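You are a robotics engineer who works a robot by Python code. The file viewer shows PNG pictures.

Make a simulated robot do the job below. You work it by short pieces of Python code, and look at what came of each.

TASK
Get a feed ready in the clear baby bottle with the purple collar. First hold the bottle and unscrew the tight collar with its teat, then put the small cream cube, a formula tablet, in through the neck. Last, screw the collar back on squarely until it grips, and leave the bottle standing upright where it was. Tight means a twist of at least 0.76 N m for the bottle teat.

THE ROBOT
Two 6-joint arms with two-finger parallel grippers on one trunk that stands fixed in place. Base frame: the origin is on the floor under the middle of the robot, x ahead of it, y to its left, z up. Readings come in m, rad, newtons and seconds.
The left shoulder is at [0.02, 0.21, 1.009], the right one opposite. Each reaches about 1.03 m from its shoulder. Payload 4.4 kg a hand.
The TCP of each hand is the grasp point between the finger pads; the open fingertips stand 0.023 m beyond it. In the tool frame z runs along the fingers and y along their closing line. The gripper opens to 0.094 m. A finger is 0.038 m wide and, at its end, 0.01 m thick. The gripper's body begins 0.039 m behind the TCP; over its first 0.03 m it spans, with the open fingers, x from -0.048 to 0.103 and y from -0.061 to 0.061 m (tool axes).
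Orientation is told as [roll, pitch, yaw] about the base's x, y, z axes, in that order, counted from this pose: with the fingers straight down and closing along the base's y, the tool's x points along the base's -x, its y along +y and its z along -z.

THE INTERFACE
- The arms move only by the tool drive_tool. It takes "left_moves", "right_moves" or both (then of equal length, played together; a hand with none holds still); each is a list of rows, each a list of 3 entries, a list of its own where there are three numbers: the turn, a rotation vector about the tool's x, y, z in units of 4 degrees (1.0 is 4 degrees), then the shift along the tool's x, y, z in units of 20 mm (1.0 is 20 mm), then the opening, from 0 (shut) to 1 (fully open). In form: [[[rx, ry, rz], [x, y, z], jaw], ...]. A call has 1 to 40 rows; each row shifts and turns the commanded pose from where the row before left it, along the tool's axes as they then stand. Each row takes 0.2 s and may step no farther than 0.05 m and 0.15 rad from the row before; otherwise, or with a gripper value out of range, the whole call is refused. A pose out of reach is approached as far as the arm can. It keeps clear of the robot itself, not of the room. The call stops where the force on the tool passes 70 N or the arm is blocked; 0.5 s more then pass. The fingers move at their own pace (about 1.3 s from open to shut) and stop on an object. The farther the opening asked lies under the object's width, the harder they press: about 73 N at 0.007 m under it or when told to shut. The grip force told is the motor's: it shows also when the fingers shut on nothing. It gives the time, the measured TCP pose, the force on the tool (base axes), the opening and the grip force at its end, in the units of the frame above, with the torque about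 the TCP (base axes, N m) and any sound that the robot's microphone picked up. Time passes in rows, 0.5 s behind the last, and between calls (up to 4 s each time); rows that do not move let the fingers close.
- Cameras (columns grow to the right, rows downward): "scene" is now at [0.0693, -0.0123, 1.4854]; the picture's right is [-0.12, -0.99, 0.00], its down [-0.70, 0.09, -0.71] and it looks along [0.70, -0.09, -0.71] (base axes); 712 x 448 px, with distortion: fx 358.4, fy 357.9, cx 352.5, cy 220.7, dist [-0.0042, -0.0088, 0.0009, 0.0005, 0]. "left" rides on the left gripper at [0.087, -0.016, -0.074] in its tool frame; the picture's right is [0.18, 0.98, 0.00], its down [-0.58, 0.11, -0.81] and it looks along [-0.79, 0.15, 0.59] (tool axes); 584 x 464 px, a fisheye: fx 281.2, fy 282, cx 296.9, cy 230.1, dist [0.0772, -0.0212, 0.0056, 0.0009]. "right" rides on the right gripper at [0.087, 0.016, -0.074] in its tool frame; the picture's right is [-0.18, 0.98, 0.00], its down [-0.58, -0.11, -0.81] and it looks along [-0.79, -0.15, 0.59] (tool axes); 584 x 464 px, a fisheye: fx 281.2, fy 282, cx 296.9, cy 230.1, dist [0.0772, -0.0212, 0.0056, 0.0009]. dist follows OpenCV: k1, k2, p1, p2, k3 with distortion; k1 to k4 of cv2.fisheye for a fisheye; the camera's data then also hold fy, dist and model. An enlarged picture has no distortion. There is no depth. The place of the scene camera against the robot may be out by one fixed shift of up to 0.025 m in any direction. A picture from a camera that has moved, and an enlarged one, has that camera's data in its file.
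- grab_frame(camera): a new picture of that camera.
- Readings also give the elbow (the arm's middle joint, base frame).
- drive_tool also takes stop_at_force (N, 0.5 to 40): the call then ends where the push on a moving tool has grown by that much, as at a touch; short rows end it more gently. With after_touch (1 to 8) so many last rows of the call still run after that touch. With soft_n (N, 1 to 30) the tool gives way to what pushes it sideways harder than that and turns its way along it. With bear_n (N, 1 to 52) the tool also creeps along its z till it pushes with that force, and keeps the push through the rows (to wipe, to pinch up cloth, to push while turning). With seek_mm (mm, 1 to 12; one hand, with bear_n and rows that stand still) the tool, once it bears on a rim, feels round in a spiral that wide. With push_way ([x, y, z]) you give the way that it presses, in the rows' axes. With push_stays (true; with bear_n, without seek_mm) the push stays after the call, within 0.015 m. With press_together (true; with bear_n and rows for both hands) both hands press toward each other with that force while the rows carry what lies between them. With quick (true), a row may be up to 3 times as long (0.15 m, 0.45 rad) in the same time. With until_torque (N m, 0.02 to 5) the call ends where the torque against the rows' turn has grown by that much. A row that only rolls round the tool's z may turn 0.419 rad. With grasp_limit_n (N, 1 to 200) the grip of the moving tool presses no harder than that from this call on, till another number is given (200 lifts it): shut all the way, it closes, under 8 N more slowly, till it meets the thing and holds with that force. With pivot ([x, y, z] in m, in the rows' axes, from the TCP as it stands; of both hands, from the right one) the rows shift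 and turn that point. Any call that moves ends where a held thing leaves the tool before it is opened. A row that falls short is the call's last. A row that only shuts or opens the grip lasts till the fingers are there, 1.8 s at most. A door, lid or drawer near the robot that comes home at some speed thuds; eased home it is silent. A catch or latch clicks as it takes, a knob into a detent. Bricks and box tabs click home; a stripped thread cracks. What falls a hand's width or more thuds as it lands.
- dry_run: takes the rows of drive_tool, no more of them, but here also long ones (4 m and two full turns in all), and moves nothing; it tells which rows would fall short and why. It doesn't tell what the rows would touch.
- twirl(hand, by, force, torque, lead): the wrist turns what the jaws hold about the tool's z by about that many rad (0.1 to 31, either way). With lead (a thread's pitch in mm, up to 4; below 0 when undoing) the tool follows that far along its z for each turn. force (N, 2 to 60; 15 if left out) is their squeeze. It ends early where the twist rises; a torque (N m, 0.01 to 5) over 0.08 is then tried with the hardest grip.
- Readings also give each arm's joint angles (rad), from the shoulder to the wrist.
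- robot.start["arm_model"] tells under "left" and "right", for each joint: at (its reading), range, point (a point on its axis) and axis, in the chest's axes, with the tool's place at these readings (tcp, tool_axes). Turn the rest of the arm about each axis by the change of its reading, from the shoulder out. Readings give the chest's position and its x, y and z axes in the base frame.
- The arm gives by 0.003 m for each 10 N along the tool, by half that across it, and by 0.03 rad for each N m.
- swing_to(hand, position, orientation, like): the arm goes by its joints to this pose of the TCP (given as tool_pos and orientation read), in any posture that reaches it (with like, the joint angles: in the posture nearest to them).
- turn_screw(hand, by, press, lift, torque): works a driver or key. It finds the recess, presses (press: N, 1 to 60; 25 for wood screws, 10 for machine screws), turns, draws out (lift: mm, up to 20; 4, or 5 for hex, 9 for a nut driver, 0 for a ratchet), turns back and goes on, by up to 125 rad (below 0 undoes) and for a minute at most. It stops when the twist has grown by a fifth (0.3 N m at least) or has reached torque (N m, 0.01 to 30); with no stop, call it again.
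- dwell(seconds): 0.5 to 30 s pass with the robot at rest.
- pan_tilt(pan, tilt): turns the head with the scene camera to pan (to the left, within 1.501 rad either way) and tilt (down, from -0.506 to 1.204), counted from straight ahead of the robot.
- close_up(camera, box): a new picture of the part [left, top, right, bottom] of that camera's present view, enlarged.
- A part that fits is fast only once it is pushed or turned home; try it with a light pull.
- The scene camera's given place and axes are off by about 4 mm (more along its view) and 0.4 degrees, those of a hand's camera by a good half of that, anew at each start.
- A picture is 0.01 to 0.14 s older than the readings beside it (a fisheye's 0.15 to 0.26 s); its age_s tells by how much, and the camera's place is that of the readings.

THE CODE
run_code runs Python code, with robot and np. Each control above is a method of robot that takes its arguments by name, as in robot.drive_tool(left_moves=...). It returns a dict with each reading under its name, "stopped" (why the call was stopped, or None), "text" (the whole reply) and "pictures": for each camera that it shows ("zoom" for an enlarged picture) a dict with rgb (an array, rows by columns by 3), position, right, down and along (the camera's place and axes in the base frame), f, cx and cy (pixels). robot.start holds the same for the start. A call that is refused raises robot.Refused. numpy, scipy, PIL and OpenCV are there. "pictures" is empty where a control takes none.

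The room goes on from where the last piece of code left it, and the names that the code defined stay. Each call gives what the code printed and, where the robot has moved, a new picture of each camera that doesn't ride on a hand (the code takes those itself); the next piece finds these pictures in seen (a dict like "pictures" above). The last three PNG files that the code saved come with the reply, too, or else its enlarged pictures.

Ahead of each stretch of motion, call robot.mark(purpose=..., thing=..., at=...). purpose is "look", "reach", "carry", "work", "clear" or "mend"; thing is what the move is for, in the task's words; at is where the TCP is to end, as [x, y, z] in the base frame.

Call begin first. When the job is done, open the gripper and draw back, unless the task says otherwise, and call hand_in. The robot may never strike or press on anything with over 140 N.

Request:
begin()

```text
The code runs in /workdir/runs/start0.
time: 0.0
left_tool_pos: [0.5327, 0.193, 1.3264]
left_orientation: [-0.001, 0.001, 0.0]
left_force: [0.5, 0.0, -0.1]
left_ft_torque: [0.02, -0.01, 0.01]
left_finger_gap: 0.0938
left_grasp_force: 0.1
left_joint angles: [-0.469, 0.278, 0.0, 1.408, -0.311, 1.616, 0.48]
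left_elbow: [0.1686, 0.2899, 1.4442]
right_tool_pos: [0.5005, -0.1752, 1.3309]
right_orientation: [0.0, 0.0, -0.001]
right_force: [0.2, 0.2, -0.3]
right_ft_torque: [-0.01, -0.02, 0.02]
right_finger_gap: 0.0941
right_grasp_force: 0.1
right_joint angles: [-0.529, 0.22, 0.0, 1.491, -0.3, 1.611, 0.545]
right_elbow: [0.1423, -0.2951, 1.4554]
chest position: [-0.0, -0.0002, 1.0087]
chest axes: [[1.0, 0.0, 0.0], [0.0, 1.0, 0.0], [0.0, 0.0, 1.0]]
head pan, tilt: [-0.124, 0.784]
at 0 s; pictures: scene
```

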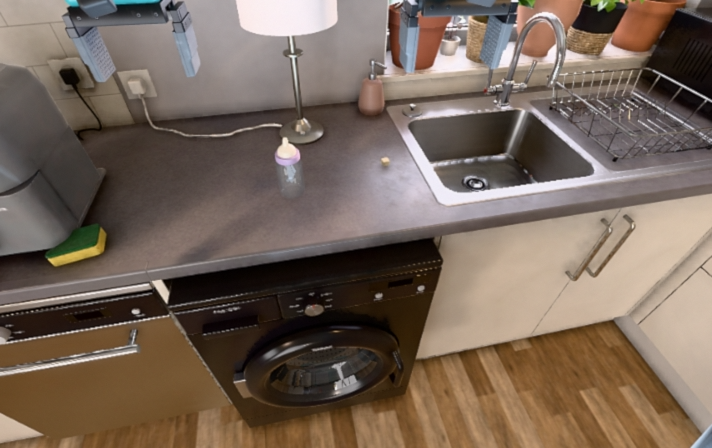

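```python
import json
from PIL import Image
s=robot.start
for k,v in s.items():
    if k not in('pictures','text'): print(k, v)
for k,v in s['pictures'].items():
    print(k,{a:b for a,b in v.items() if a!='rgb'})
z=robot.close_up(camera='scene',box=[245,120,335,210])
print({a:b for a,b in z['pictures']['zoom'].items() if a!='rgb'}, z['pictures']['zoom']['rgb'].shape)
zb=z['pictures']['zoom']
z=robot.close_up(camera='scene',box=[355,135,415,185])
zc=z['pictures']['zoom']
print(z['text'])
```

```text
stopped None
time 0.0
left_tool_pos [0.5327, 0.193, 1.3264]
left_orientation [-0.001, 0.001, 0.0]
left_force [0.5, 0.0, -0.1]
left_ft_torque [0.02, -0.01, 0.01]
left_finger_gap 0.0938
left_grasp_force 0.1
left_joint angles [-0.469, 0.278, 0.0, 1.408, -0.311, 1.616, 0.48]
left_elbow [0.1686, 0.2899, 1.4442]
right_tool_pos [0.5005, -0.1752, 1.3309]
right_orientation [0.0, 0.0, -0.001]
right_force [0.2, 0.2, -0.3]
right_ft_torque [-0.01, -0.02, 0.02]
right_finger_gap 0.0941
right_grasp_force 0.1
right_joint angles [-0.529, 0.22, 0.0, 1.491, -0.3, 1.611, 0.545]
right_elbow [0.1423, -0.2951, 1.4554]
chest position [-0.0, -0.0002, 1.0087]
chest axes [[1.0, 0.0, 0.0], [0.0, 1.0, 0.0], [0.0, 0.0, 1.0]]
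head pan, tilt [-0.124, 0.784]
arm_model {'left': {'at': [-0.46914, 0.27716, 0.0, 1.40848, -0.31137, 1.6167, 0.48031], 'range': [[-2.25147, 2.25147], [-1.46608, 2.05949], [0.0, 0.0], [0.03491, 2.56563], [-2.86234, 2.86234], [-2.00713, 2.00713], [-3.00197, 3.00197]], 'point': [[0.02, 0.1484, -0.1677], [0.02, 0.2096, 0.0], [0.0542, 0.2396, 0.1327], [0.1693, 0.2889, 0.4379], [0.2785, 0.2462, 0.4824], [0.5343, 0.1927, 0.4941], [0.5343, 0.1927, 0.4241]], 'axis': [[0.0, 0.3429, 0.9394], [0.4521, 0.8379, -0.3059], [0.0, 0.0, 0.0], [0.4521, 0.8379, -0.3059], [-0.8861, 0.4612, -0.0464], [0.4617, 0.887, 0.0002], [-0.0006, 0.0001, 1.0]], 'slides': [False, False, False, False, False, False, False], 'tcp': [0.5344, 0.1927, 0.3171], 'tool_axes': [[-1.0, -0.0004, -0.0006], [-0.0004, 1.0, -0.0001], [0.0006, -0.0001, -1.0]]}, 'right': {'at': [-0.52953, 0.21921, 0.0, 1.49086, -0.30072, 1.61129, 0.54437], 'range': [[-2.25147, 2.25147], [-1.46608, 2.05949], [0.0, 0.0], [0.03491, 2.56563], [-2.86234, 2.86234], [-2.00713, 2.00713], [-3.00197, 3.00197]], 'point': [[0.02, -0.1484, -0.1677], [0.02, -0.2096, 0.0], [0.0463, -0.2421, 0.1339], [0.1423, -0.2958, 0.4449], [0.2485, -0.2457, 0.4889], [0.5004, -0.1757, 0.4993], [0.5004, -0.1757, 0.4293]], 'axis': [[0.0, 0.3429, -0.9394], [-0.5052, 0.8107, 0.2959], [0.0, 0.0, 0.0], [-0.5052, 0.8107, 0.2959], [0.8547, 0.5176, 0.0412], [-0.518, 0.8554, -0.0001], [0.0007, 0.0003, -1.0]], 'slides': [False, False, False, False, False, False, False], 'tcp': [0.5005, -0.1757, 0.3223], 'tool_axes': [[-1.0, -0.0001, -0.0007], [-0.0001, 1.0, 0.0003], [0.0007, 0.0003, -1.0]]}}
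scene {'position': array([ 0.0693, -0.0123,  1.4854]), 'right': array([-0.1235, -0.9923,  0.    ]), 'down': array([-0.7   ,  0.0871, -0.7088]), 'along': array([ 0.7033, -0.0875, -0.7054]), 'f': 358.4, 'cx': 352.5, 'cy': 220.7, 'fy': 357.9, 'dist': array([-0.0042, -0.0088,  0.0009,  0.0005,  0.    ]), 'model': 'radial', 'age_s': 0.018}
right {'position': array([ 0.4138, -0.1601,  1.4065]), 'right': array([ 1.841e-01,  9.829e-01, -1.000e-04]), 'down': array([ 0.5821, -0.109 ,  0.8059]), 'along': array([ 0.792 , -0.1484, -0.5921]), 'f': 281.2, 'cx': 296.9, 'cy': 230.1, 'fy': 282.0, 'dist': array([ 0.0772, -0.0212,  0.0056,  0.0009]), 'model': 'fisheye', 'age_s': 0.175}
left {'position': array([0.4485, 0.1764, 1.4004]), 'right': array([-0.184 ,  0.9829, -0.0017]), 'down': array([0.581 , 0.1102, 0.8064]), 'along': array([ 0.7928,  0.1474, -0.5914]), 'f': 281.2, 'cx': 296.9, 'cy': 230.1, 'fy': 282.0, 'dist': array([ 0.0772, -0.0212,  0.0056,  0.0009]), 'model': 'fisheye', 'age_s': 0.255}
{'position': array([ 0.0693, -0.0123,  1.4854]), 'right': array([-0.1235, -0.9923,  0.    ]), 'down': array([-0.7   ,  0.0871, -0.7088]), 'along': array([ 0.7033, -0.0875, -0.7054]), 'f': 1779.9, 'cx': 666.8, 'cy': 502.0, 'age_s': 0.018} (449, 712, 3)
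8.96 times; it has an f, cx and cy of its own
at 0 s; pictures: 002_zoom.png, 003_zoom.png
```

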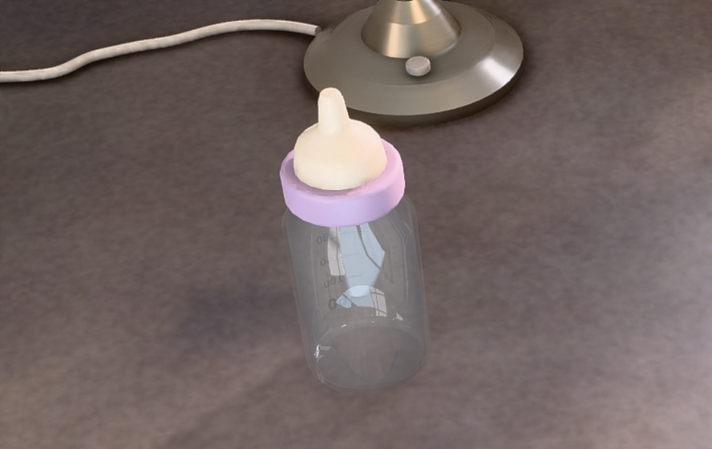

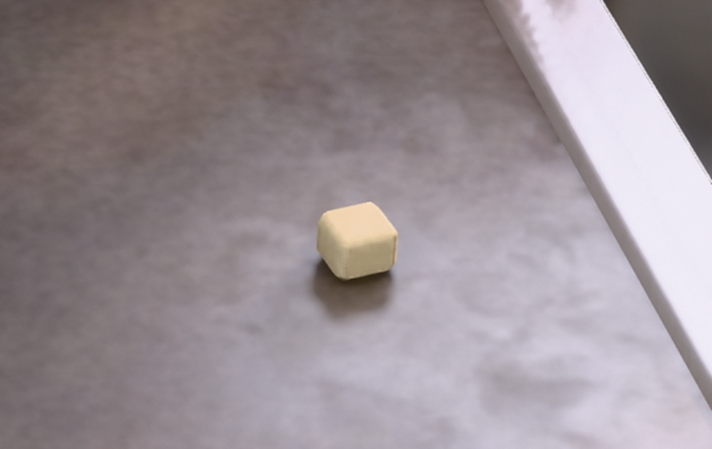

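```python
L0=robot.grab_frame(camera='left')['pictures']['left']
R0=robot.grab_frame(camera='right')['pictures']['right']
S0=robot.grab_frame(camera='scene')['pictures']['scene']
Image.fromarray(L0['rgb']).resize((1168,928),Image.LANCZOS).save('L0.png')
Image.fromarray(R0['rgb']).resize((1168,928),Image.LANCZOS).save('R0.png')
Image.fromarray(S0['rgb']).resize((1424,896),Image.LANCZOS).save('S0.png')
```

```text
at 0 s; pictures: L0.png, R0.png, S0.png
```

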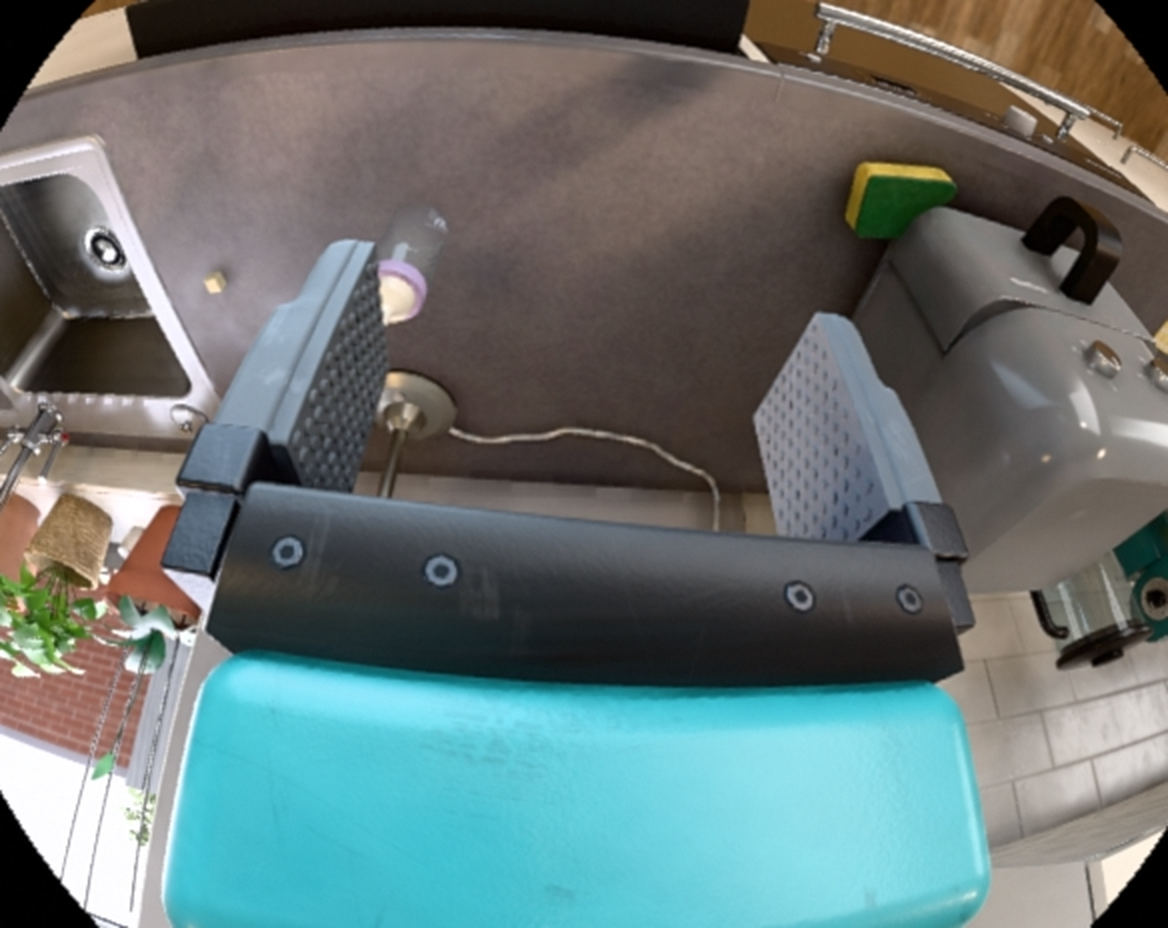

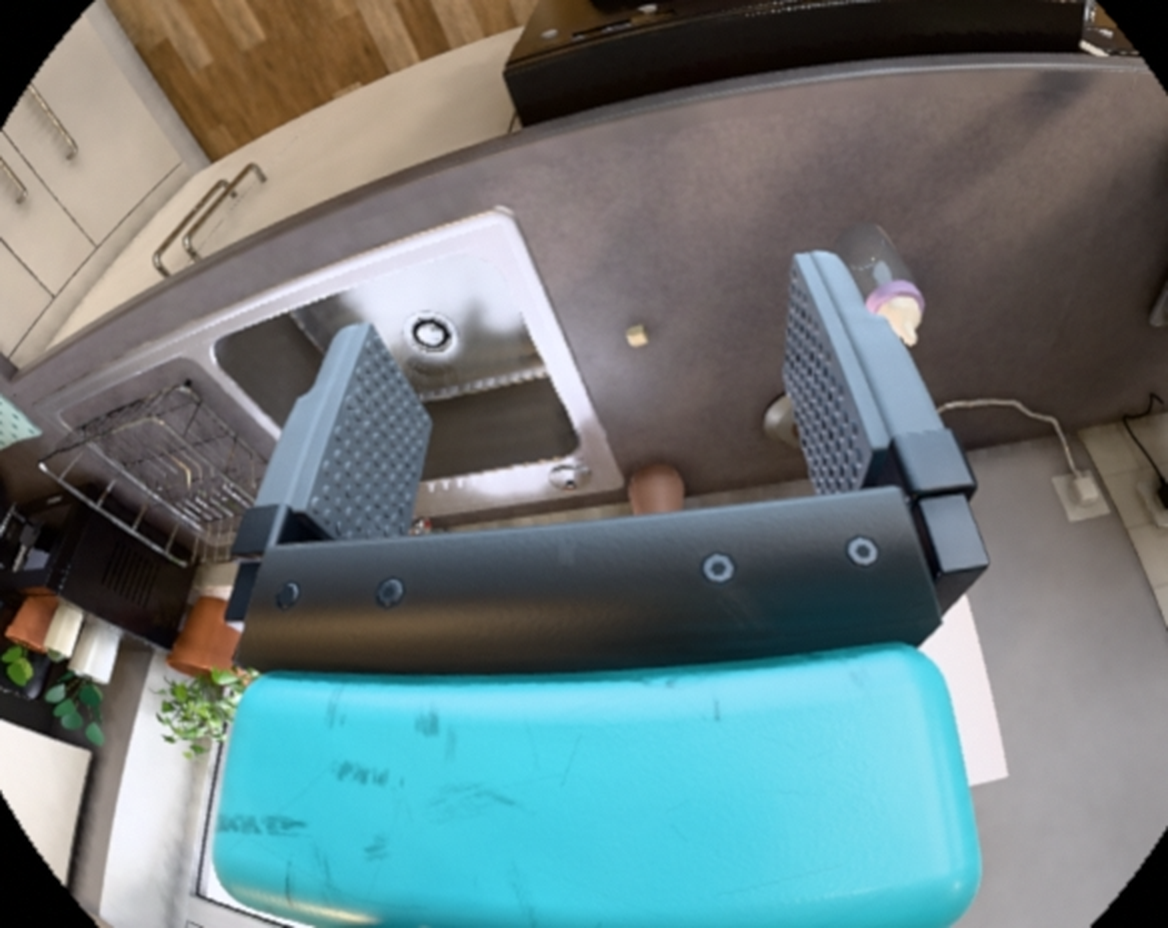

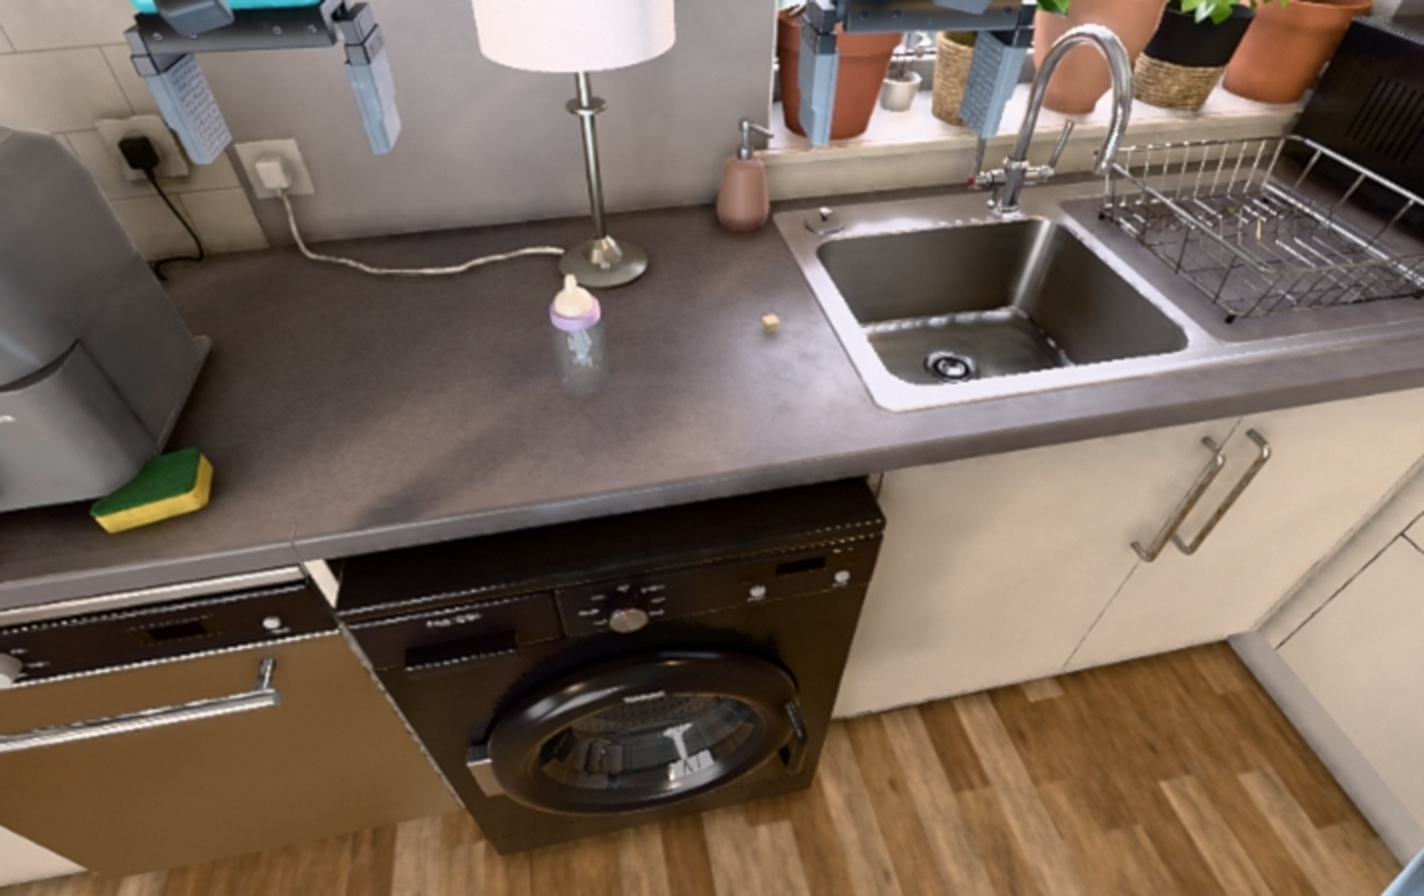

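```python
import cv2
from scipy.spatial.transform import Rotation as Rot
def ray(p,u,v):
    f=p['f']; fy=p.get('fy',f)
    K=np.array([[f,0,p['cx']],[0,fy,p['cy']],[0,0,1.]])
    pt=np.array([[[u,v]]],float)
    m=p.get('model')
    if m=='fisheye': x,y=cv2.fisheye.undistortPoints(pt,K,np.array(p['dist'],float))[0,0]
    elif m=='radial': x,y=cv2.undistortPoints(pt,K,np.array(p['dist'],float))[0,0]
    else: x,y=(u-p['cx'])/f,(v-p['cy'])/fy
    d=x*np.array(p['right'])+y*np.array(p['down'])+np.array(p['along'])
    return np.array(p['position'],float),d/np.linalg.norm(d)
def proj(p,X):
    X=np.atleast_2d(X)-np.array(p['position'])
    C=np.stack([X@np.array(p['right']),X@np.array(p['down']),X@np.array(p['along'])],1)
    f=p['f']; fy=p.get('fy',f)
    K=np.array([[f,0,p['cx']],[0,fy,p['cy']],[0,0,1.]])
    m=p.get('model')
    if m=='fisheye': return cv2.fisheye.projectPoints(C[None],np.zeros(3),np.zeros(3),K,np.array(p['dist'],float))[0][0]
    if m=='radial': return cv2.projectPoints(C,np.zeros(3),np.zeros(3),K,np.array(p['dist'],float))[0][:,0]
    return np.stack([f*C[:,0]/C[:,2]+p['cx'],fy*C[:,1]/C[:,2]+p['cy']],1)
def tri(rays):
    A=np.zeros((3,3));b=np.zeros(3)
    for o,d in rays:
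        M=np.eye(3)-np.outer(d,d);A+=M;b+=M@o
    X=np.linalg.solve(A,b)
    return X,[float(np.linalg.norm(np.cross(X-o,d))) for o,d in rays]
def onz(p,u,v,z):
    o,d=ray(p,u,v); return o+d*(z-o[2])/d[2]
def zoom(cam,box):
    return robot.close_up(camera=cam,box=box)['pictures']['zoom']
Lc=zoom('left',[77,117,137,165]); Rc=zoom('right',[288,144,348,192])
Lb=zoom('left',[160,95,250,170]); Rb=zoom('right',[395,105,485,180])
def sheet(ps,name):
    h=max(p['rgb'].shape[0] for p in ps)
    im=np.zeros((h,sum(p['rgb'].shape[1] for p in ps),3),np.uint8);x=0
    for p in ps:
        a=p['rgb'];im[:a.shape[0],x:x+a.shape[1]]=a;x+=a.shape[1]
    Image.fromarray(im).save(name)
sheet([Lc,Rc],'a.png');sheet([Lb,Rb],'b.png')
for p in(Lc,Rc,Lb,Rb): print(p['rgb'].shape,{a:b for a,b in p.items() if a!='rgb'})
```

```text
(584, 584, 3) {'position': array([0.4485, 0.1764, 1.4004]), 'right': array([-0.184 ,  0.9829, -0.0017]), 'down': array([0.581 , 0.1102, 0.8064]), 'along': array([ 0.7928,  0.1474, -0.5914]), 'f': 1617.7, 'cx': 1605.8, 'cy': 911.2, 'age_s': 0.255}
(584, 584, 3) {'position': array([ 0.4138, -0.1601,  1.4065]), 'right': array([ 1.841e-01,  9.829e-01, -1.000e-04]), 'down': array([ 0.5821, -0.109 ,  0.8059]), 'along': array([ 0.792 , -0.1484, -0.5921]), 'f': 2178.6, 'cx': 122.9, 'cy': 783.3, 'age_s': 0.175}
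(584, 584, 3) {'position': array([0.4485, 0.1764, 1.4004]), 'right': array([-0.184 ,  0.9829, -0.0017]), 'down': array([0.581 , 0.1102, 0.8064]), 'along': array([ 0.7928,  0.1474, -0.5914]), 'f': 1511.2, 'cx': 840.3, 'cy': 869.7, 'age_s': 0.255}
(584, 584, 3) {'position': array([ 0.4138, -0.1601,  1.4065]), 'right': array([ 1.841e-01,  9.829e-01, -1.000e-04]), 'down': array([ 0.5821, -0.109 ,  0.8059]), 'along': array([ 0.792 , -0.1484, -0.5921]), 'f': 1303.2, 'cx': -473.5, 'cy': 762.8, 'age_s': 0.175}
at 0 s; pictures: a.png, b.png
```

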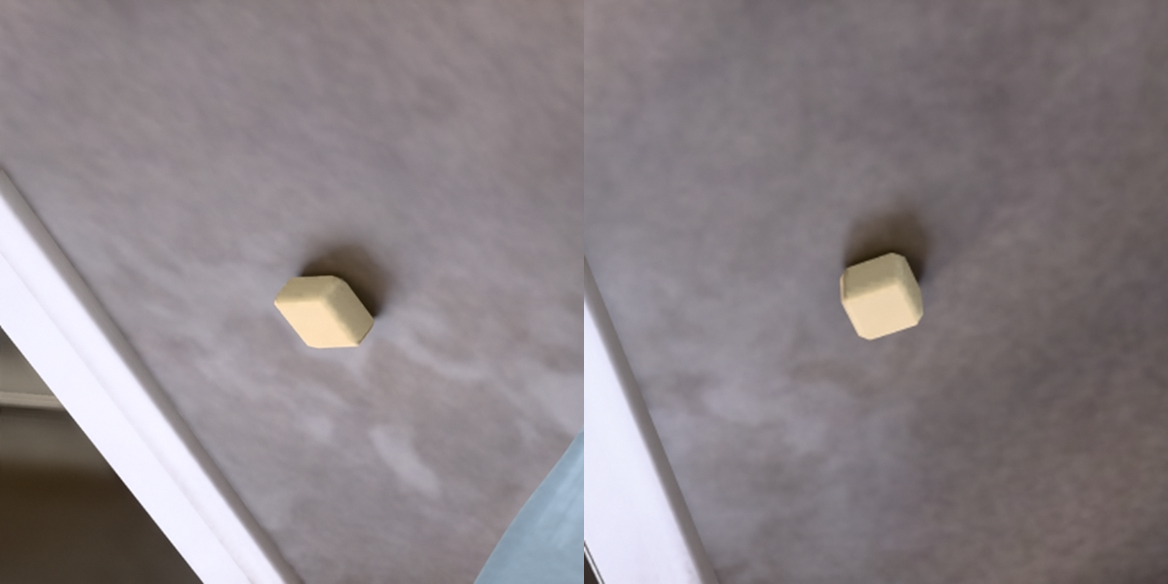

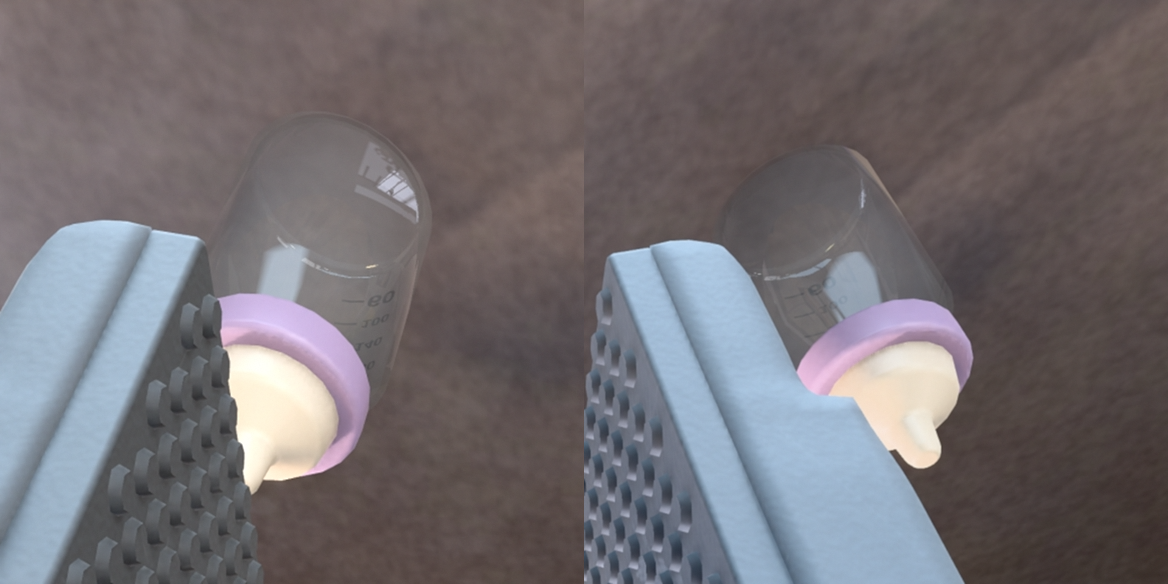

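```python
rl,rr,rs=ray(Lc,324,311),ray(Rc,297.5,296),ray(zc,358,240)
print(tri([rl,rr]));print(tri([rl,rr,rs]));print(tri([rl,rs]),tri([rr,rs]))
Xc=tri([rl,rr])[0]
o,d=rs; print('scene resid', (Xc-o)-d*((Xc-o)@d))
# teat tip
print(tri([ray(Rb,925-584,453),ray(zb,330,99)]))
# fingertips of the grippers in the scene camera
f1=zoom('scene',[55,10,205,100]); f2=zoom('scene',[385,0,535,90])
Image.fromarray(f1['rgb']).save('a.png');Image.fromarray(f2['rgb']).save('b.png')
```

```text
(array([ 0.8413956 , -0.18869026,  0.917778  ]), [0.0003757211369928769, 0.0003757211369929135])
(array([ 0.84151099, -0.19136235,  0.91936417]), [0.0032668549164854756, 0.0027976934419151073, 0.005889774978011141])
(array([ 0.8487606 , -0.19638691,  0.91309706]), [0.003997830512536461, 0.003997830512536435]) (array([ 0.82205311, -0.18949145,  0.93834563]), [0.0024399257127190165, 0.002439925712718956])
scene resid [-0.00106537  0.00794211 -0.00405934]
(array([0.74091304, 0.04905839, 1.07242351]), [0.00048328768053644225, 0.0004832876805363889])
at 0 s; pictures: a.png, b.png
```

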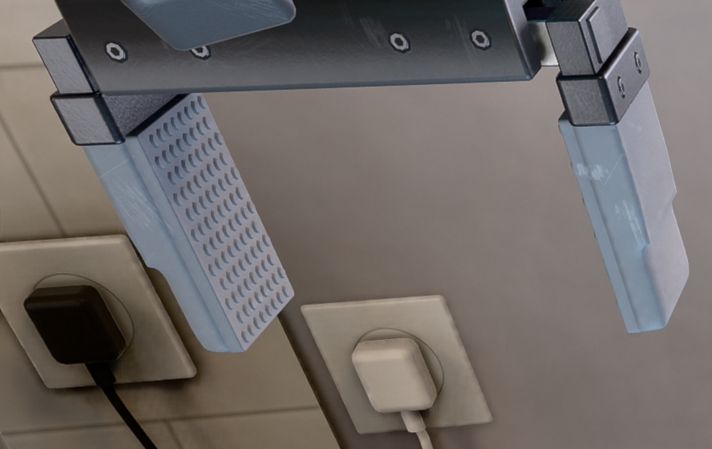

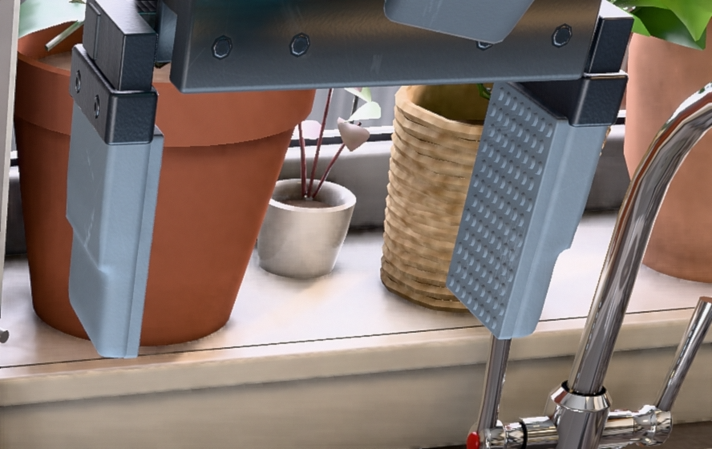

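```python
from scipy.optimize import least_squares
def shifted(p,s,rv=None):
    q=dict(p);q['position']=np.array(p['position'])+s
    if rv is not None:
        Rm=Rot.from_rotvec(rv).as_matrix()
        for k in('right','down','along'): q[k]=Rm@np.array(p[k])
    return q
def res(x):
    s=x[:3];w=x[3];rv=x[4:7]
    A=shifted(f1,s,rv);B=shifted(f2,s,rv);C=shifted(zc,s,rv)
    r=[]
    zl=1.3034;zr=1.3079
    r+=list(proj(A,[0.5327-w,0.193+.0469,zl])[0]-[245,351])
    r+=list(proj(A,[0.5327+w,0.193+.0469,zl])[0]-[294,294])
    r+=list(proj(A,[0.5327-w,0.193-.0469,zl])[0]-[628,333])
    r+=list(proj(B,[0.5005-w,-0.1752+.047,zr])[0]-[137,357])
    r+=list(proj(B,[0.5005-w,-0.1752-.047,zr])[0]-[498,338])
    r+=list(proj(B,[0.5005+w,-0.1752-.047,zr])[0]-[446,285])
    r=[a/2 for a in r]
    r+=list((proj(C,Xc)[0]-[358,240])/12)
    r+=list(rv/0.007)+list(s/0.015)
    return np.array(r)
o=least_squares(res,[0,0,0,.019,0,0,0],x_scale=0.01);print(o.x.round(4),o.fun.round(1))
J=o.jac;print(np.sqrt(np.diag(np.linalg.inv(J.T@J))).round(4))
SS=o.x[:3];SR=o.x[4:7]
zbs=shifted(zb,SS,SR);zcs=shifted(zc,SS,SR)
print(tri([ray(Rb,925-584,453),ray(zbs,330,99)]))
print(tri([rl,rr,ray(zcs,358,240)]))
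```

```text
[-0.0042  0.011  -0.0001  0.0179  0.0001  0.0021  0.0016] [ 0.8 -0.1  0.3  0.4 -2.  -0.4  2.3 -0.3 -1.   0.1 -0.5  0.4  0.9 -0.2
  0.   0.3  0.2 -0.3  0.7 -0. ]
[0.001  0.0021 0.0021 0.0005 0.0016 0.0046 0.0034]
(array([0.76152481, 0.06270731, 1.05329187]), [0.0011544602747134015, 0.0011544602747134837])
(array([ 0.84089292, -0.18733597,  0.91806829]), [0.0008804456034964205, 0.0014660327831859804, 0.0021964101224305112])
at 0 s; pictures: none, as the robot has not moved
```

```python
def up(p,box,k,name):
    im=Image.fromarray(p['rgb']).crop(box);im=im.resize((im.width*k,im.height*k),Image.BICUBIC);im.save(name)
up(zb,(250,70,460,410),3,'a.png')
up(Lb,(190,90,450,510),2,'b.png')
up(Rb,(120,120,410,490),3,'c.png')
```

```text
at 0 s; pictures: a.png, b.png, c.png
```

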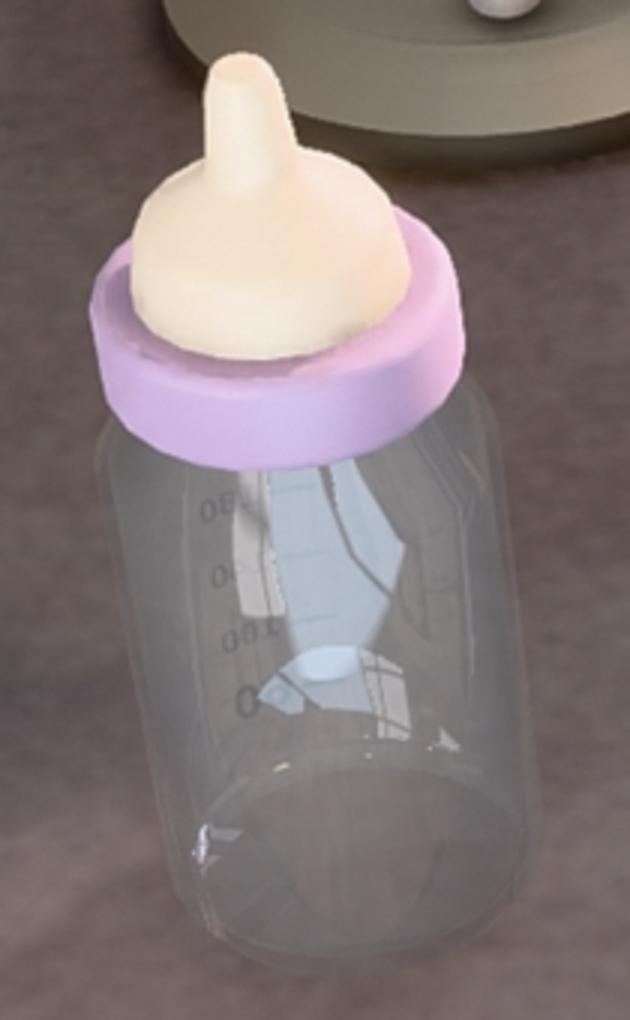

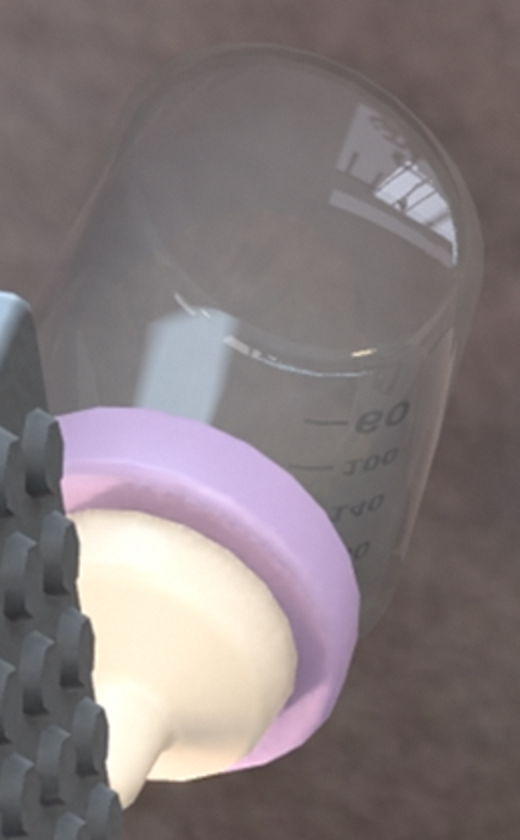

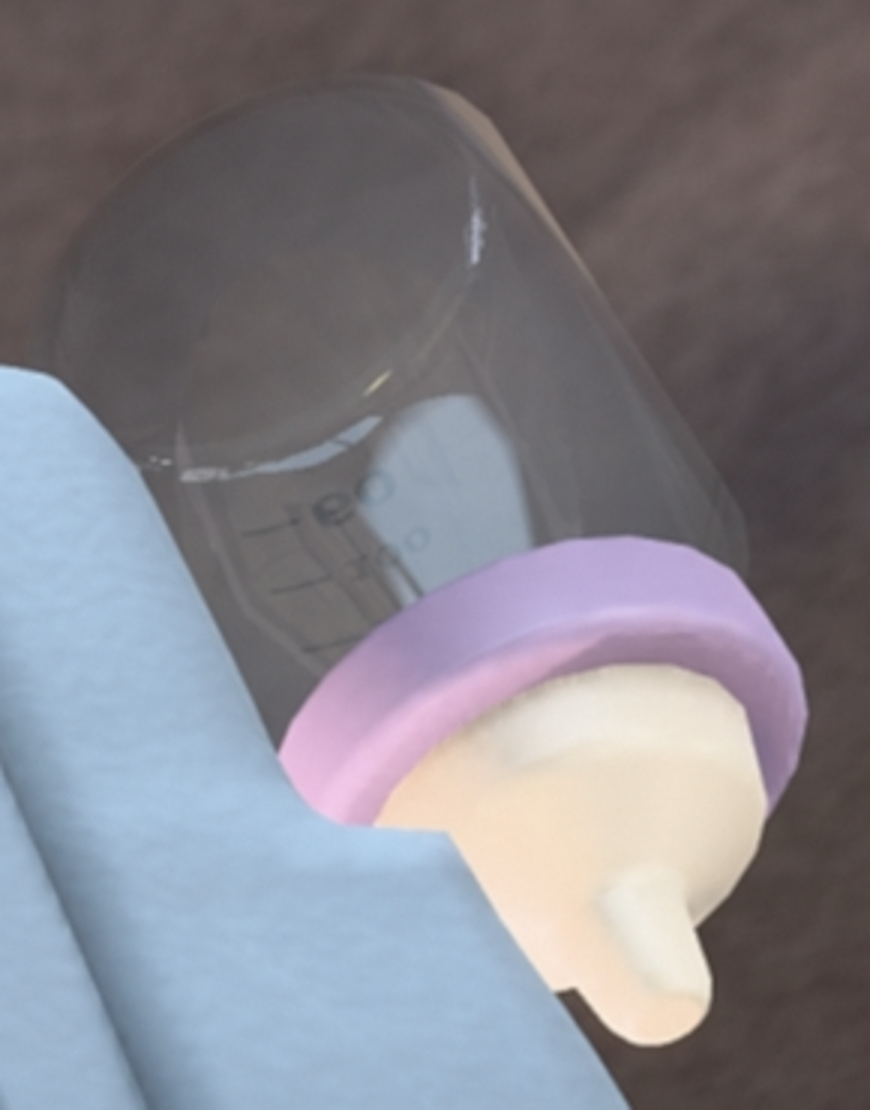

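```python
def cv_(pts,k,o): return np.array(pts,float)/k+np.array(o)-0.5+0.5/k
D=[(zbs,cv_([(108,408),(140,442),(190,464),(240,471),(300,467),(360,452),(410,424),(447,393),(465,355)],3,(250,70)),
    cv_([(90,305),(100,272),(130,240),(395,206),(430,228),(455,270)],3,(250,70)),
    cv_([(98,470),(130,650),(170,870),(498,440),(520,620),(540,810)],3,(250,70))),
   (Lb,cv_([(60,416),(105,406),(160,410),(215,425),(270,458),(320,505),(348,555),(359,610)],2,(190,90)),
    cv_([(350,670),(330,715),(295,752),(245,769)],2,(190,90)),
    cv_([(478,310),(440,440),(400,585),(45,300),(110,150)],2,(190,90))),
   (Rb,cv_([(280,750),(315,690),(370,632),(440,587),(510,557),(580,540),(640,536),(695,548),(738,575)],3,(120,120)),
    cv_([(800,668),(808,715),(797,765),(770,812)],3,(120,120)),
    cv_([(490,120),(600,290),(740,510)],3,(120,120)))]
def res(x):
    c=x[:2];r=[]
    for p,b,t,s in D:
        for u,v in b: r.append(np.linalg.norm(onz(p,u,v,x[3])[:2]-c)-x[2])
        for u,v in t: r.append(np.linalg.norm(onz(p,u,v,x[4])[:2]-c)-x[2])
        for u,v in s:
            o,d=ray(p,u,v);d2=d[:2]/np.linalg.norm(d[:2]);w=c-o[:2]
            r.append(abs(w[0]*d2[1]-w[1]*d2[0])-x[5])
    return np.array(r)*1000
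o=least_squares(res,[.76,.06,.027,1.0,1.02,.03]);print(o.x.round(4),o.fun.round(1))
B=o.x[:2].copy()
def axis_h(p,u,v,c):
    o,d=ray(p,u,v);t=((c-o[:2])@d[:2])/(d[:2]@d[:2]);X=o+t*d;return X[2],np.linalg.norm(X[:2]-c)
for n,pt in dict(tip=(240,66),domeL=(131,280),domeR=(411,265),shL=(97,455),shR=(497,425),botL=(172,880),botR=(540,830)).items():
    print(n,np.round(axis_h(zbs,*cv_([pt],3,(250,70))[0],B),4))
S0s=shifted(S0,SS,SR)
print('lamp base',onz(S0s,301.5,132,0.915),onz(S0s,280,133,0.915))
LB=onz(S0s,301.5,132,0.915)[:2]
print('shade',axis_h(S0s,240,22,LB),axis_h(S0s,338,18,LB))
print('edge',onz(S0s,147,270,.91),onz(S0s,400,229,.91))
print('sponge',onz(S0s,104,252,.91),onz(S0s,106,233,.93),'fryer',onz(S0s,104,172,.91),onz(S0s,75,232,.91))
print('sink',onz(S0s,387,107,.91),onz(S0s,440,204,.91))
```

```text
[0.7565 0.061  0.0267 1.0077 1.022  0.0302] [ 2.5  1.6  0.8 -0.1 -1.4 -2.1 -3.  -2.2 -1.   2.4  2.5  2.2  0.2 -0.4
 -0.9  1.9  2.2  2.4 -1.1 -1.1 -1.6  1.5  1.3  0.8  0.6 -0.2 -0.7 -1.2
 -1.2  0.1 -0.8 -0.4 -0.2 -0.7 -0.7 -0.4  1.5  1.7  2.5  2.2  2.1  1.3
  0.6  0.1 -0.2 -0.7 -1.1 -1.2 -1.8 -2.  -2.2 -1.3 -1.3 -1.5]
tip [1.0613 0.0015]
domeL [1.0276 0.0223]
domeR [1.0243 0.0193]
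shL [0.9976 0.0319]
shR [0.9938 0.0292]
botL [0.9123 0.0326]
botR [0.912  0.0282]
lamp base [1.02384256 0.03487908 0.915     ] [1.0261236  0.09877027 0.915     ]
shade (np.float64(1.2257358598374357), np.float64(0.11383880604232503)) (np.float64(1.2238238619727362), np.float64(0.11796635045666981))
edge [0.54800872 0.35368031 0.91      ] [ 0.5975883  -0.17300814  0.91      ]
sponge [0.60795527 0.4572713  0.91      ] [0.64401229 0.45639966 0.93      ] fryer [0.89814042 0.5588868  0.91      ] [0.6766145  0.54325776 0.91      ]
sink [ 1.15549479 -0.25117205  0.91      ] [ 0.66692326 -0.28533703  0.91      ]
at 0 s; pictures: none, as the robot has not moved
```

```python
AM=robot.start['arm_model'];CH=np.array(robot.start['chest position'])
RB=np.diag([-1.,1,-1])
def rpy2R(o): return Rot.from_euler('xyz',o).as_matrix()@RB
def R2rpy(R): return Rot.from_matrix(R@RB.T).as_euler('xyz')
def fk(h,q,pts=False):
    m=AM[h];R=np.eye(3);t=np.zeros(3);P=[]
    for i in range(7):
        a=np.array(m['axis'][i]);p=np.array(m['point'][i]);P.append(R@p+t+CH)
        if np.linalg.norm(a)<.5: continue
        Ri=Rot.from_rotvec(a/np.linalg.norm(a)*(q[i]-m['at'][i])).as_matrix()
        t=R@(p-Ri@p)+t;R=R@Ri
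    X=R@np.array(m['tcp'])+t+CH;RR=R@np.array(m['tool_axes']).T
    return (X,RR,P) if pts else (X,RR)
idx=[0,1,3,4,5,6]
def ik(h,X,R,q0):
    def f(x):
        q=np.zeros(7);q[idx]=x;a,b=fk(h,q)
        return np.r_[a-X,0.3*Rot.from_matrix(b@R.T).as_rotvec()]
    o=least_squares(f,np.array(q0)[idx]);q=np.zeros(7);q[idx]=o.x
    return q,np.linalg.norm(o.fun)
def side(az,tilt):
    az,tilt=np.radians([az,tilt])
    z=np.array([np.cos(az)*np.cos(tilt),np.sin(az)*np.cos(tilt),-np.sin(tilt)])
    y=np.cross(z,[0,0,1]);y/=np.linalg.norm(y);return np.stack([np.cross(y,z),y,z],1)
def down(yaw): return rpy2R([0,0,np.radians(yaw)])
st=robot.start
for az in(-45,-60,-75,-90):
    R1=side(az,3);X1=np.r_[B,0.965]-0.008*R1[:,2]
    X0=np.array(st['left_tool_pos']);Ra=rpy2R(st['left_orientation']);q=np.array(st['left_joint angles'])
    rv=Rot.from_matrix(Ra.T@R1).as_rotvec();Q=[]
    for s_ in np.linspace(0,1,21):
        q,e=ik('left',X0+(X1-X0)*s_,Ra@Rot.from_rotvec(rv*s_).as_matrix(),q);Q.append(q)
    print(az,np.degrees(np.linalg.norm(rv)).round());print(np.array(Q)[::5].round(2));print(np.round(fk('left',q,True)[2],3)[3:])
for yaw in(-60,0,90,150):
    print(yaw,ik('right',np.r_[B,1.03],down(yaw),np.array(st['right_joint angles'])-np.r_[np.zeros(6),np.radians(yaw)])[0].round(2))
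```

```text
-45 148.0
[[-0.47  0.27  0.    1.41 -0.31  1.62  0.48]
 [-0.3   0.39  0.    1.39  0.12  1.41  0.75]
 [-0.15  0.51  0.    1.44  0.59  1.1   0.85]
 [-0.03  0.67  0.    1.51  1.22  0.86  0.71]
 [ 0.04  0.89  0.    1.57  2.04  0.86  0.37]]
[[0.408 0.316 1.25 ]
 [0.515 0.298 1.186]
 [0.626 0.192 0.975]
 [0.675 0.142 0.971]]
-60 137.0
[[-0.47  0.27  0.    1.41 -0.31  1.62  0.48]
 [-0.3   0.42  0.    1.35  0.11  1.49  0.72]
 [-0.15  0.56  0.    1.35  0.54  1.27  0.86]
 [-0.03  0.72  0.    1.39  1.04  1.06  0.84]
 [ 0.04  0.92  0.    1.41  1.66  0.96  0.69]]
[[0.417 0.312 1.237]
 [0.531 0.298 1.186]
 [0.664 0.221 0.975]
 [0.699 0.16  0.971]]
-75 128.0
[[-0.47  0.27  0.    1.41 -0.31  1.62  0.48]
 [-0.31  0.44  0.    1.31  0.09  1.56  0.69]
 [-0.16  0.61  0.    1.26  0.49  1.43  0.85]
 [-0.04  0.79  0.    1.25  0.91  1.28  0.92]
 [ 0.04  0.98  0.    1.24  1.39  1.15  0.91]]
[[0.432 0.302 1.215]
 [0.551 0.293 1.176]
 [0.709 0.239 0.975]
 [0.727 0.172 0.971]]
-90 118.0
[[-0.47  0.27  0.    1.41 -0.31  1.62  0.48]
 [-0.31  0.47  0.    1.28  0.06  1.62  0.67]
 [-0.17  0.66  0.    1.17  0.44  1.59  0.83]
 [-0.06  0.86  0.    1.1   0.82  1.5   0.97]
 [ 0.03  1.07  0.    1.03  1.21  1.4   1.07]]
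[[0.45  0.285 1.182]
 [0.573 0.28  1.158]
 [0.757 0.246 0.975]
 [0.756 0.176 0.971]]
-60 [-0.5   1.1   0.    0.87 -0.31  1.36  1.64]
0 [-0.5   1.1   0.    0.87 -0.31  1.36  0.59]
90 [-0.5   1.1   0.    0.87 -0.31  1.36 -0.98]
150 [-0.5   1.1   0.    0.87 -0.31  1.36 -2.03]
at 0 s; pictures: none, as the robot has not moved
```

```python
last=dict(robot.start)
def pose(h,r=None):
    r=r or last; return np.array(r[h+'_tool_pos']),rpy2R(r[h+'_orientation'])
def rows_from(P0,R0,poses,jaws):
    rows=[];p,R=P0,R0
    if np.isscalar(jaws): jaws=[jaws]*len(poses)
    for (p1,R1),j in zip(poses,jaws):
        rows.append([list(map(float,np.degrees(Rot.from_matrix(R.T@R1).as_rotvec())/4)),list(map(float,R.T@(p1-p)/0.02)),float(j)]);p,R=p1,R1
    return rows
def ease(n): 
    t=np.arange(1,n+1)/n; return 0.35*t+0.65*(3*t**2-2*t**3)
def bez(pts,s):
    P=[np.array(p,float) for p in pts]
    while len(P)>1: P=[a+(b-a)*s for a,b in zip(P,P[1:])]
    return P[0]
def path(P0,Ra,ctrl,R1,n):
    rv=Rot.from_matrix(Ra.T@R1).as_rotvec()
    return [(bez([P0]+list(ctrl),s),Ra@Rot.from_rotvec(rv*s).as_matrix()) for s in ease(n)]
def mk(h,ctrl,R1,n,jaw):
    P0,Ra=pose(h); R1=Ra if R1 is None else R1
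    return rows_from(P0,Ra,path(P0,Ra,ctrl,R1,n),jaw)
def lim(rows): return max(np.linalg.norm(r[0]) for r in rows)*np.radians(4),max(np.linalg.norm(r[1]) for r in rows)*.02
def drive(**k):
    global last
    r=robot.drive_tool(**k);last={**last,**r};print(r['text']);return r
RL=side(-70,3)
preL=np.r_[B,0.965]-0.085*RL[:,2]+[0,0,0.025]
lm=mk('left',[preL-0.04*RL[:,2]+[0,0,0.10],preL],RL,22,1)
preR=np.r_[B+[-0.015,-0.04],1.17]
rm=mk('right',[preR+[-0.06,-0.06,0.10],preR],down(0),22,1)
print(lim(lm),lim(rm),preL,preR)
print(robot.dry_run(left_moves=lm,right_moves=rm)['text'])
```

```text
(np.float64(0.13717968309353246), np.float64(0.02607205770036559)) (np.float64(6.0105184072126276e-05), np.float64(0.02218993823037052)) [0.727453   0.14075374 0.99444856] [0.74148487 0.02098934 1.17      ]
every row is in reach
at 0 s; pictures: scene
```

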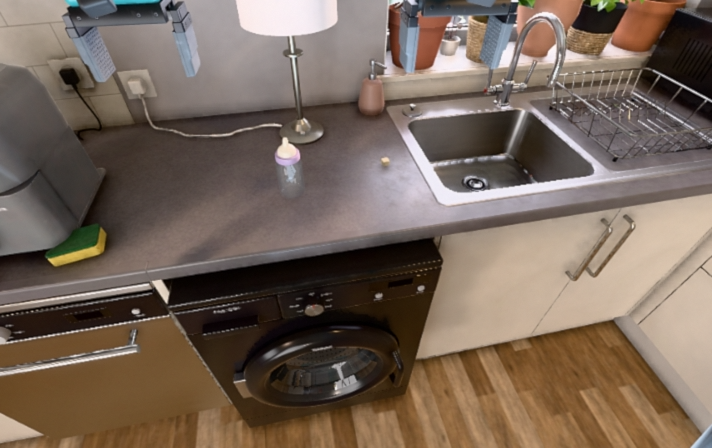

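```python
robot.mark(purpose='reach',thing='baby bottle',at=[float(v) for v in np.r_[B,0.965]])
r=drive(left_moves=lm,right_moves=rm)
print(pose('left')[0]-preL,Rot.from_matrix(pose('left')[1]@RL.T).as_rotvec())
L1=robot.grab_frame(camera='left')['pictures']['left'];R1=robot.grab_frame(camera='right')['pictures']['right']
sheet([L1,R1],'a.png')
S1=zoom('scene',[110,50,350,220]);Image.fromarray(S1['rgb']).resize((1424,898),Image.BICUBIC).save('b.png')
```

```text
time: 4.9
left_tool_pos: [0.7284, 0.1412, 0.9938]
left_orientation: [-0.095, 1.518, 1.828]
left_force: [0.4, 0.1, 0.5]
left_ft_torque: [-0.02, 0.02, 0.01]
left_finger_gap: 0.0938
left_grasp_force: 0.1
left_joint angles: [0.126, 0.852, 0.0, 1.377, 1.403, 1.147, 0.866]
left_elbow: [0.3984, 0.3494, 1.253]
right_tool_pos: [0.7414, 0.0196, 1.1703]
right_orientation: [0.0, 0.0, -0.001]
right_force: [0.2, -0.1, 0.4]
right_ft_torque: [-0.01, 0.0, -0.02]
right_finger_gap: 0.0941
right_grasp_force: 0.1
right_joint angles: [-0.517, 1.004, 0.0, 0.67, -0.304, 1.641, 0.522]
right_elbow: [0.383, -0.0915, 1.2831]
left joints allow a turn about the tool's z of: [3.84, -2.094]
right joints allow a turn about the tool's z of: [2.443, -3.491]
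chest position: [-0.0, -0.0002, 1.0087]
chest axes: [[1.0, 0.0, 0.0], [0.0, 1.0, 0.0], [0.0, 0.0, 1.0]]
head pan, tilt: [-0.124, 0.784]
[ 0.000947    0.00044626 -0.00064856] [ 0.00190589 -0.00463306  0.00300673]
at 5 s; pictures: scene, a.png, b.png
```

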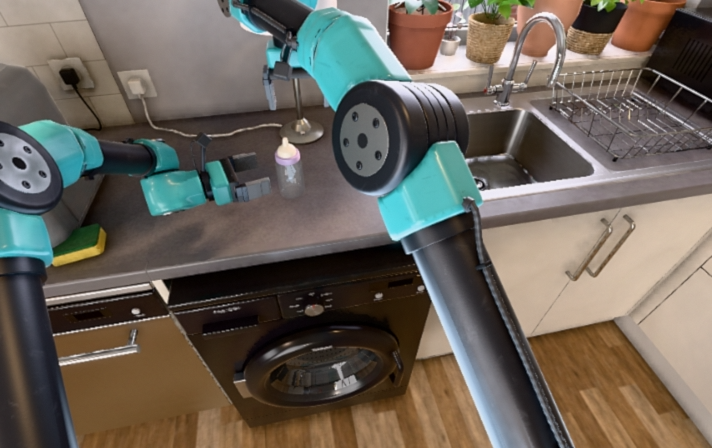

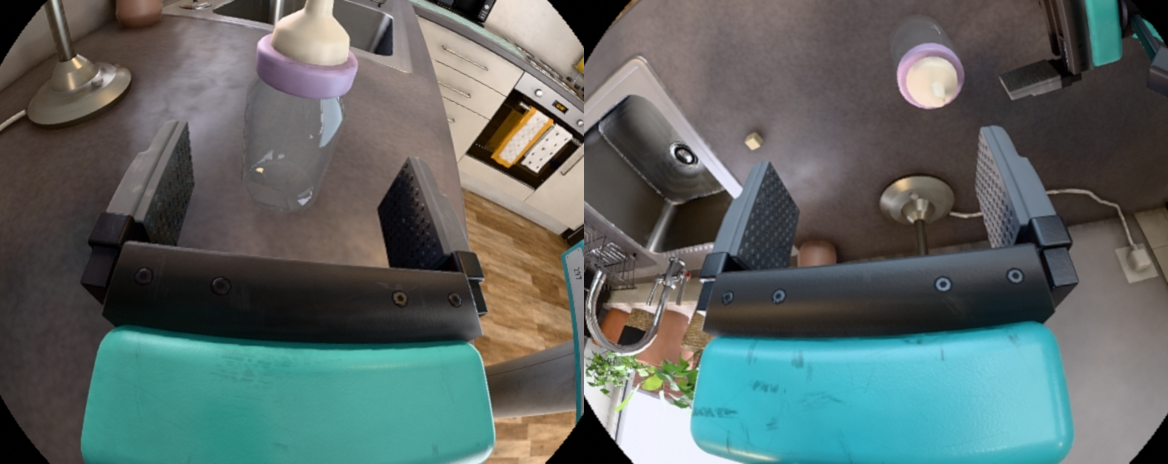

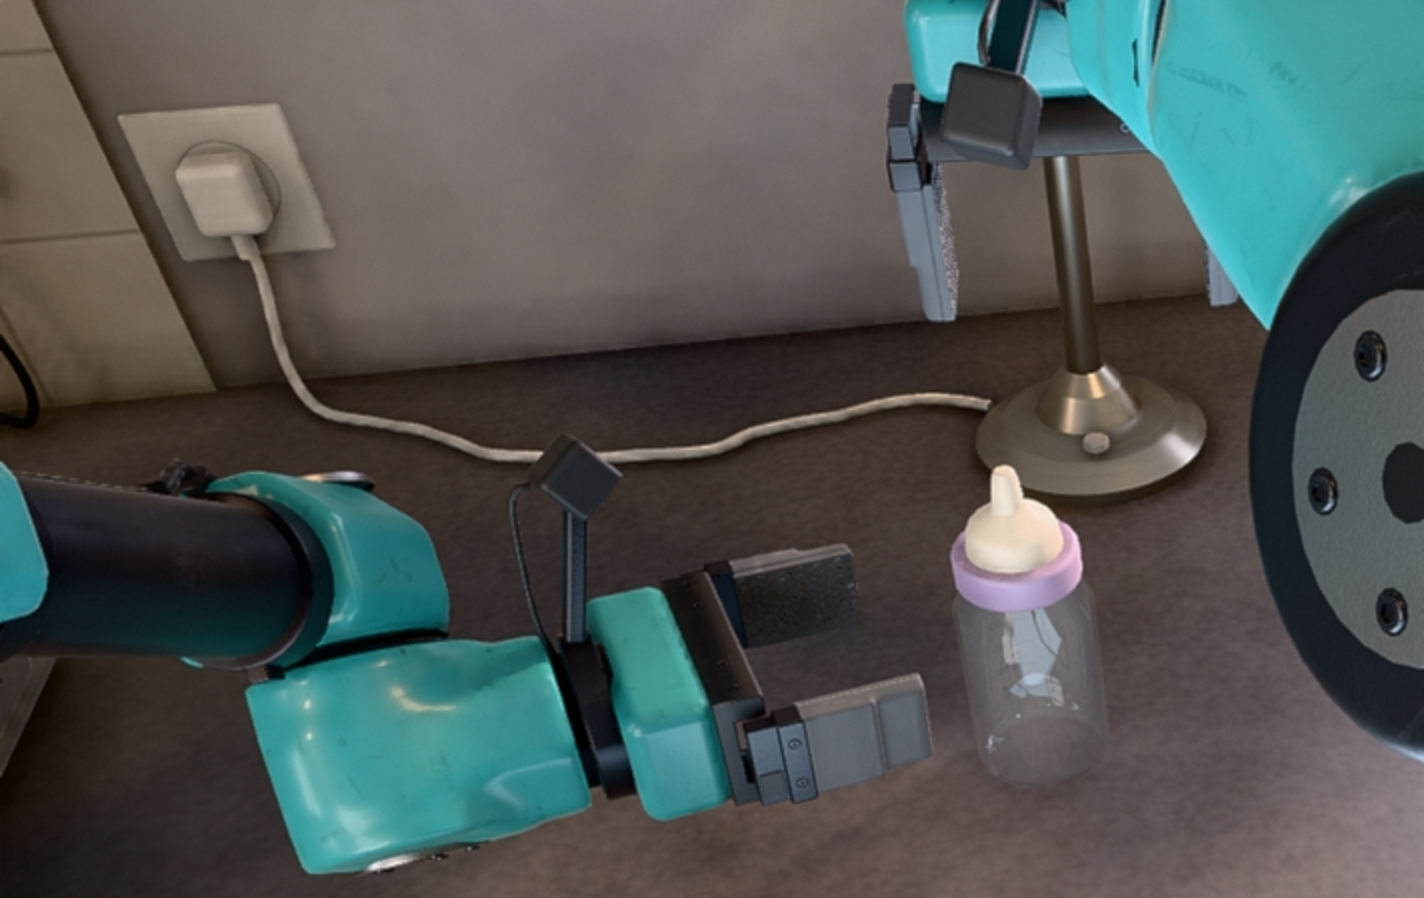

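```python
r1=dict(last)
L1z=zoom('left',[237,0,377,130]);R1z=zoom('right',[292,10,402,120]);S1z=zoom('scene',[255,130,325,205]);R1c=zoom('right',[145,117,195,167])
Image.fromarray(L1z['rgb']).resize((1168,1168),Image.BICUBIC).save('a.png')
Image.fromarray(R1z['rgb']).resize((1168,1168),Image.BICUBIC).save('b.png')
Image.fromarray(R1c['rgb']).save('c.png')
print(L1z['rgb'].shape,R1z['rgb'].shape)
for h,p in(('left',L1),('right',R1)):
    P,R=pose(h);print(h,R.T@(p['position']-P),R.T@p['along'],R.T@p['right'])
for h,p in(('left',L0),('right',R0)):
    P,R=pose(h,robot.start);print(h,R.T@(p['position']-P),R.T@p['along'],R.T@p['right'])
```

```text
(584, 584, 3) (584, 584, 3)
left [ 0.08563414 -0.01749138 -0.07419255] [-0.79390512  0.15038537  0.58911191] [ 0.18500204  0.98278454 -0.00143437]
right [ 0.08601666  0.01661399 -0.076     ] [-0.7930479  -0.14750703  0.591     ] [-1.83017008e-01  9.83083509e-01 -1.00000000e-04]
left [ 0.08427396 -0.01667391 -0.07389913] [-0.793391    0.14799053  0.59045921] [1.83998208e-01 9.82901393e-01 9.01098341e-04]
right [ 0.08671506  0.01501329 -0.0756    ] [-0.792148   -0.14760793  0.5921    ] [-1.83117008e-01  9.83083609e-01  1.00000000e-04]
at 5 s; pictures: a.png, b.png, c.png
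```

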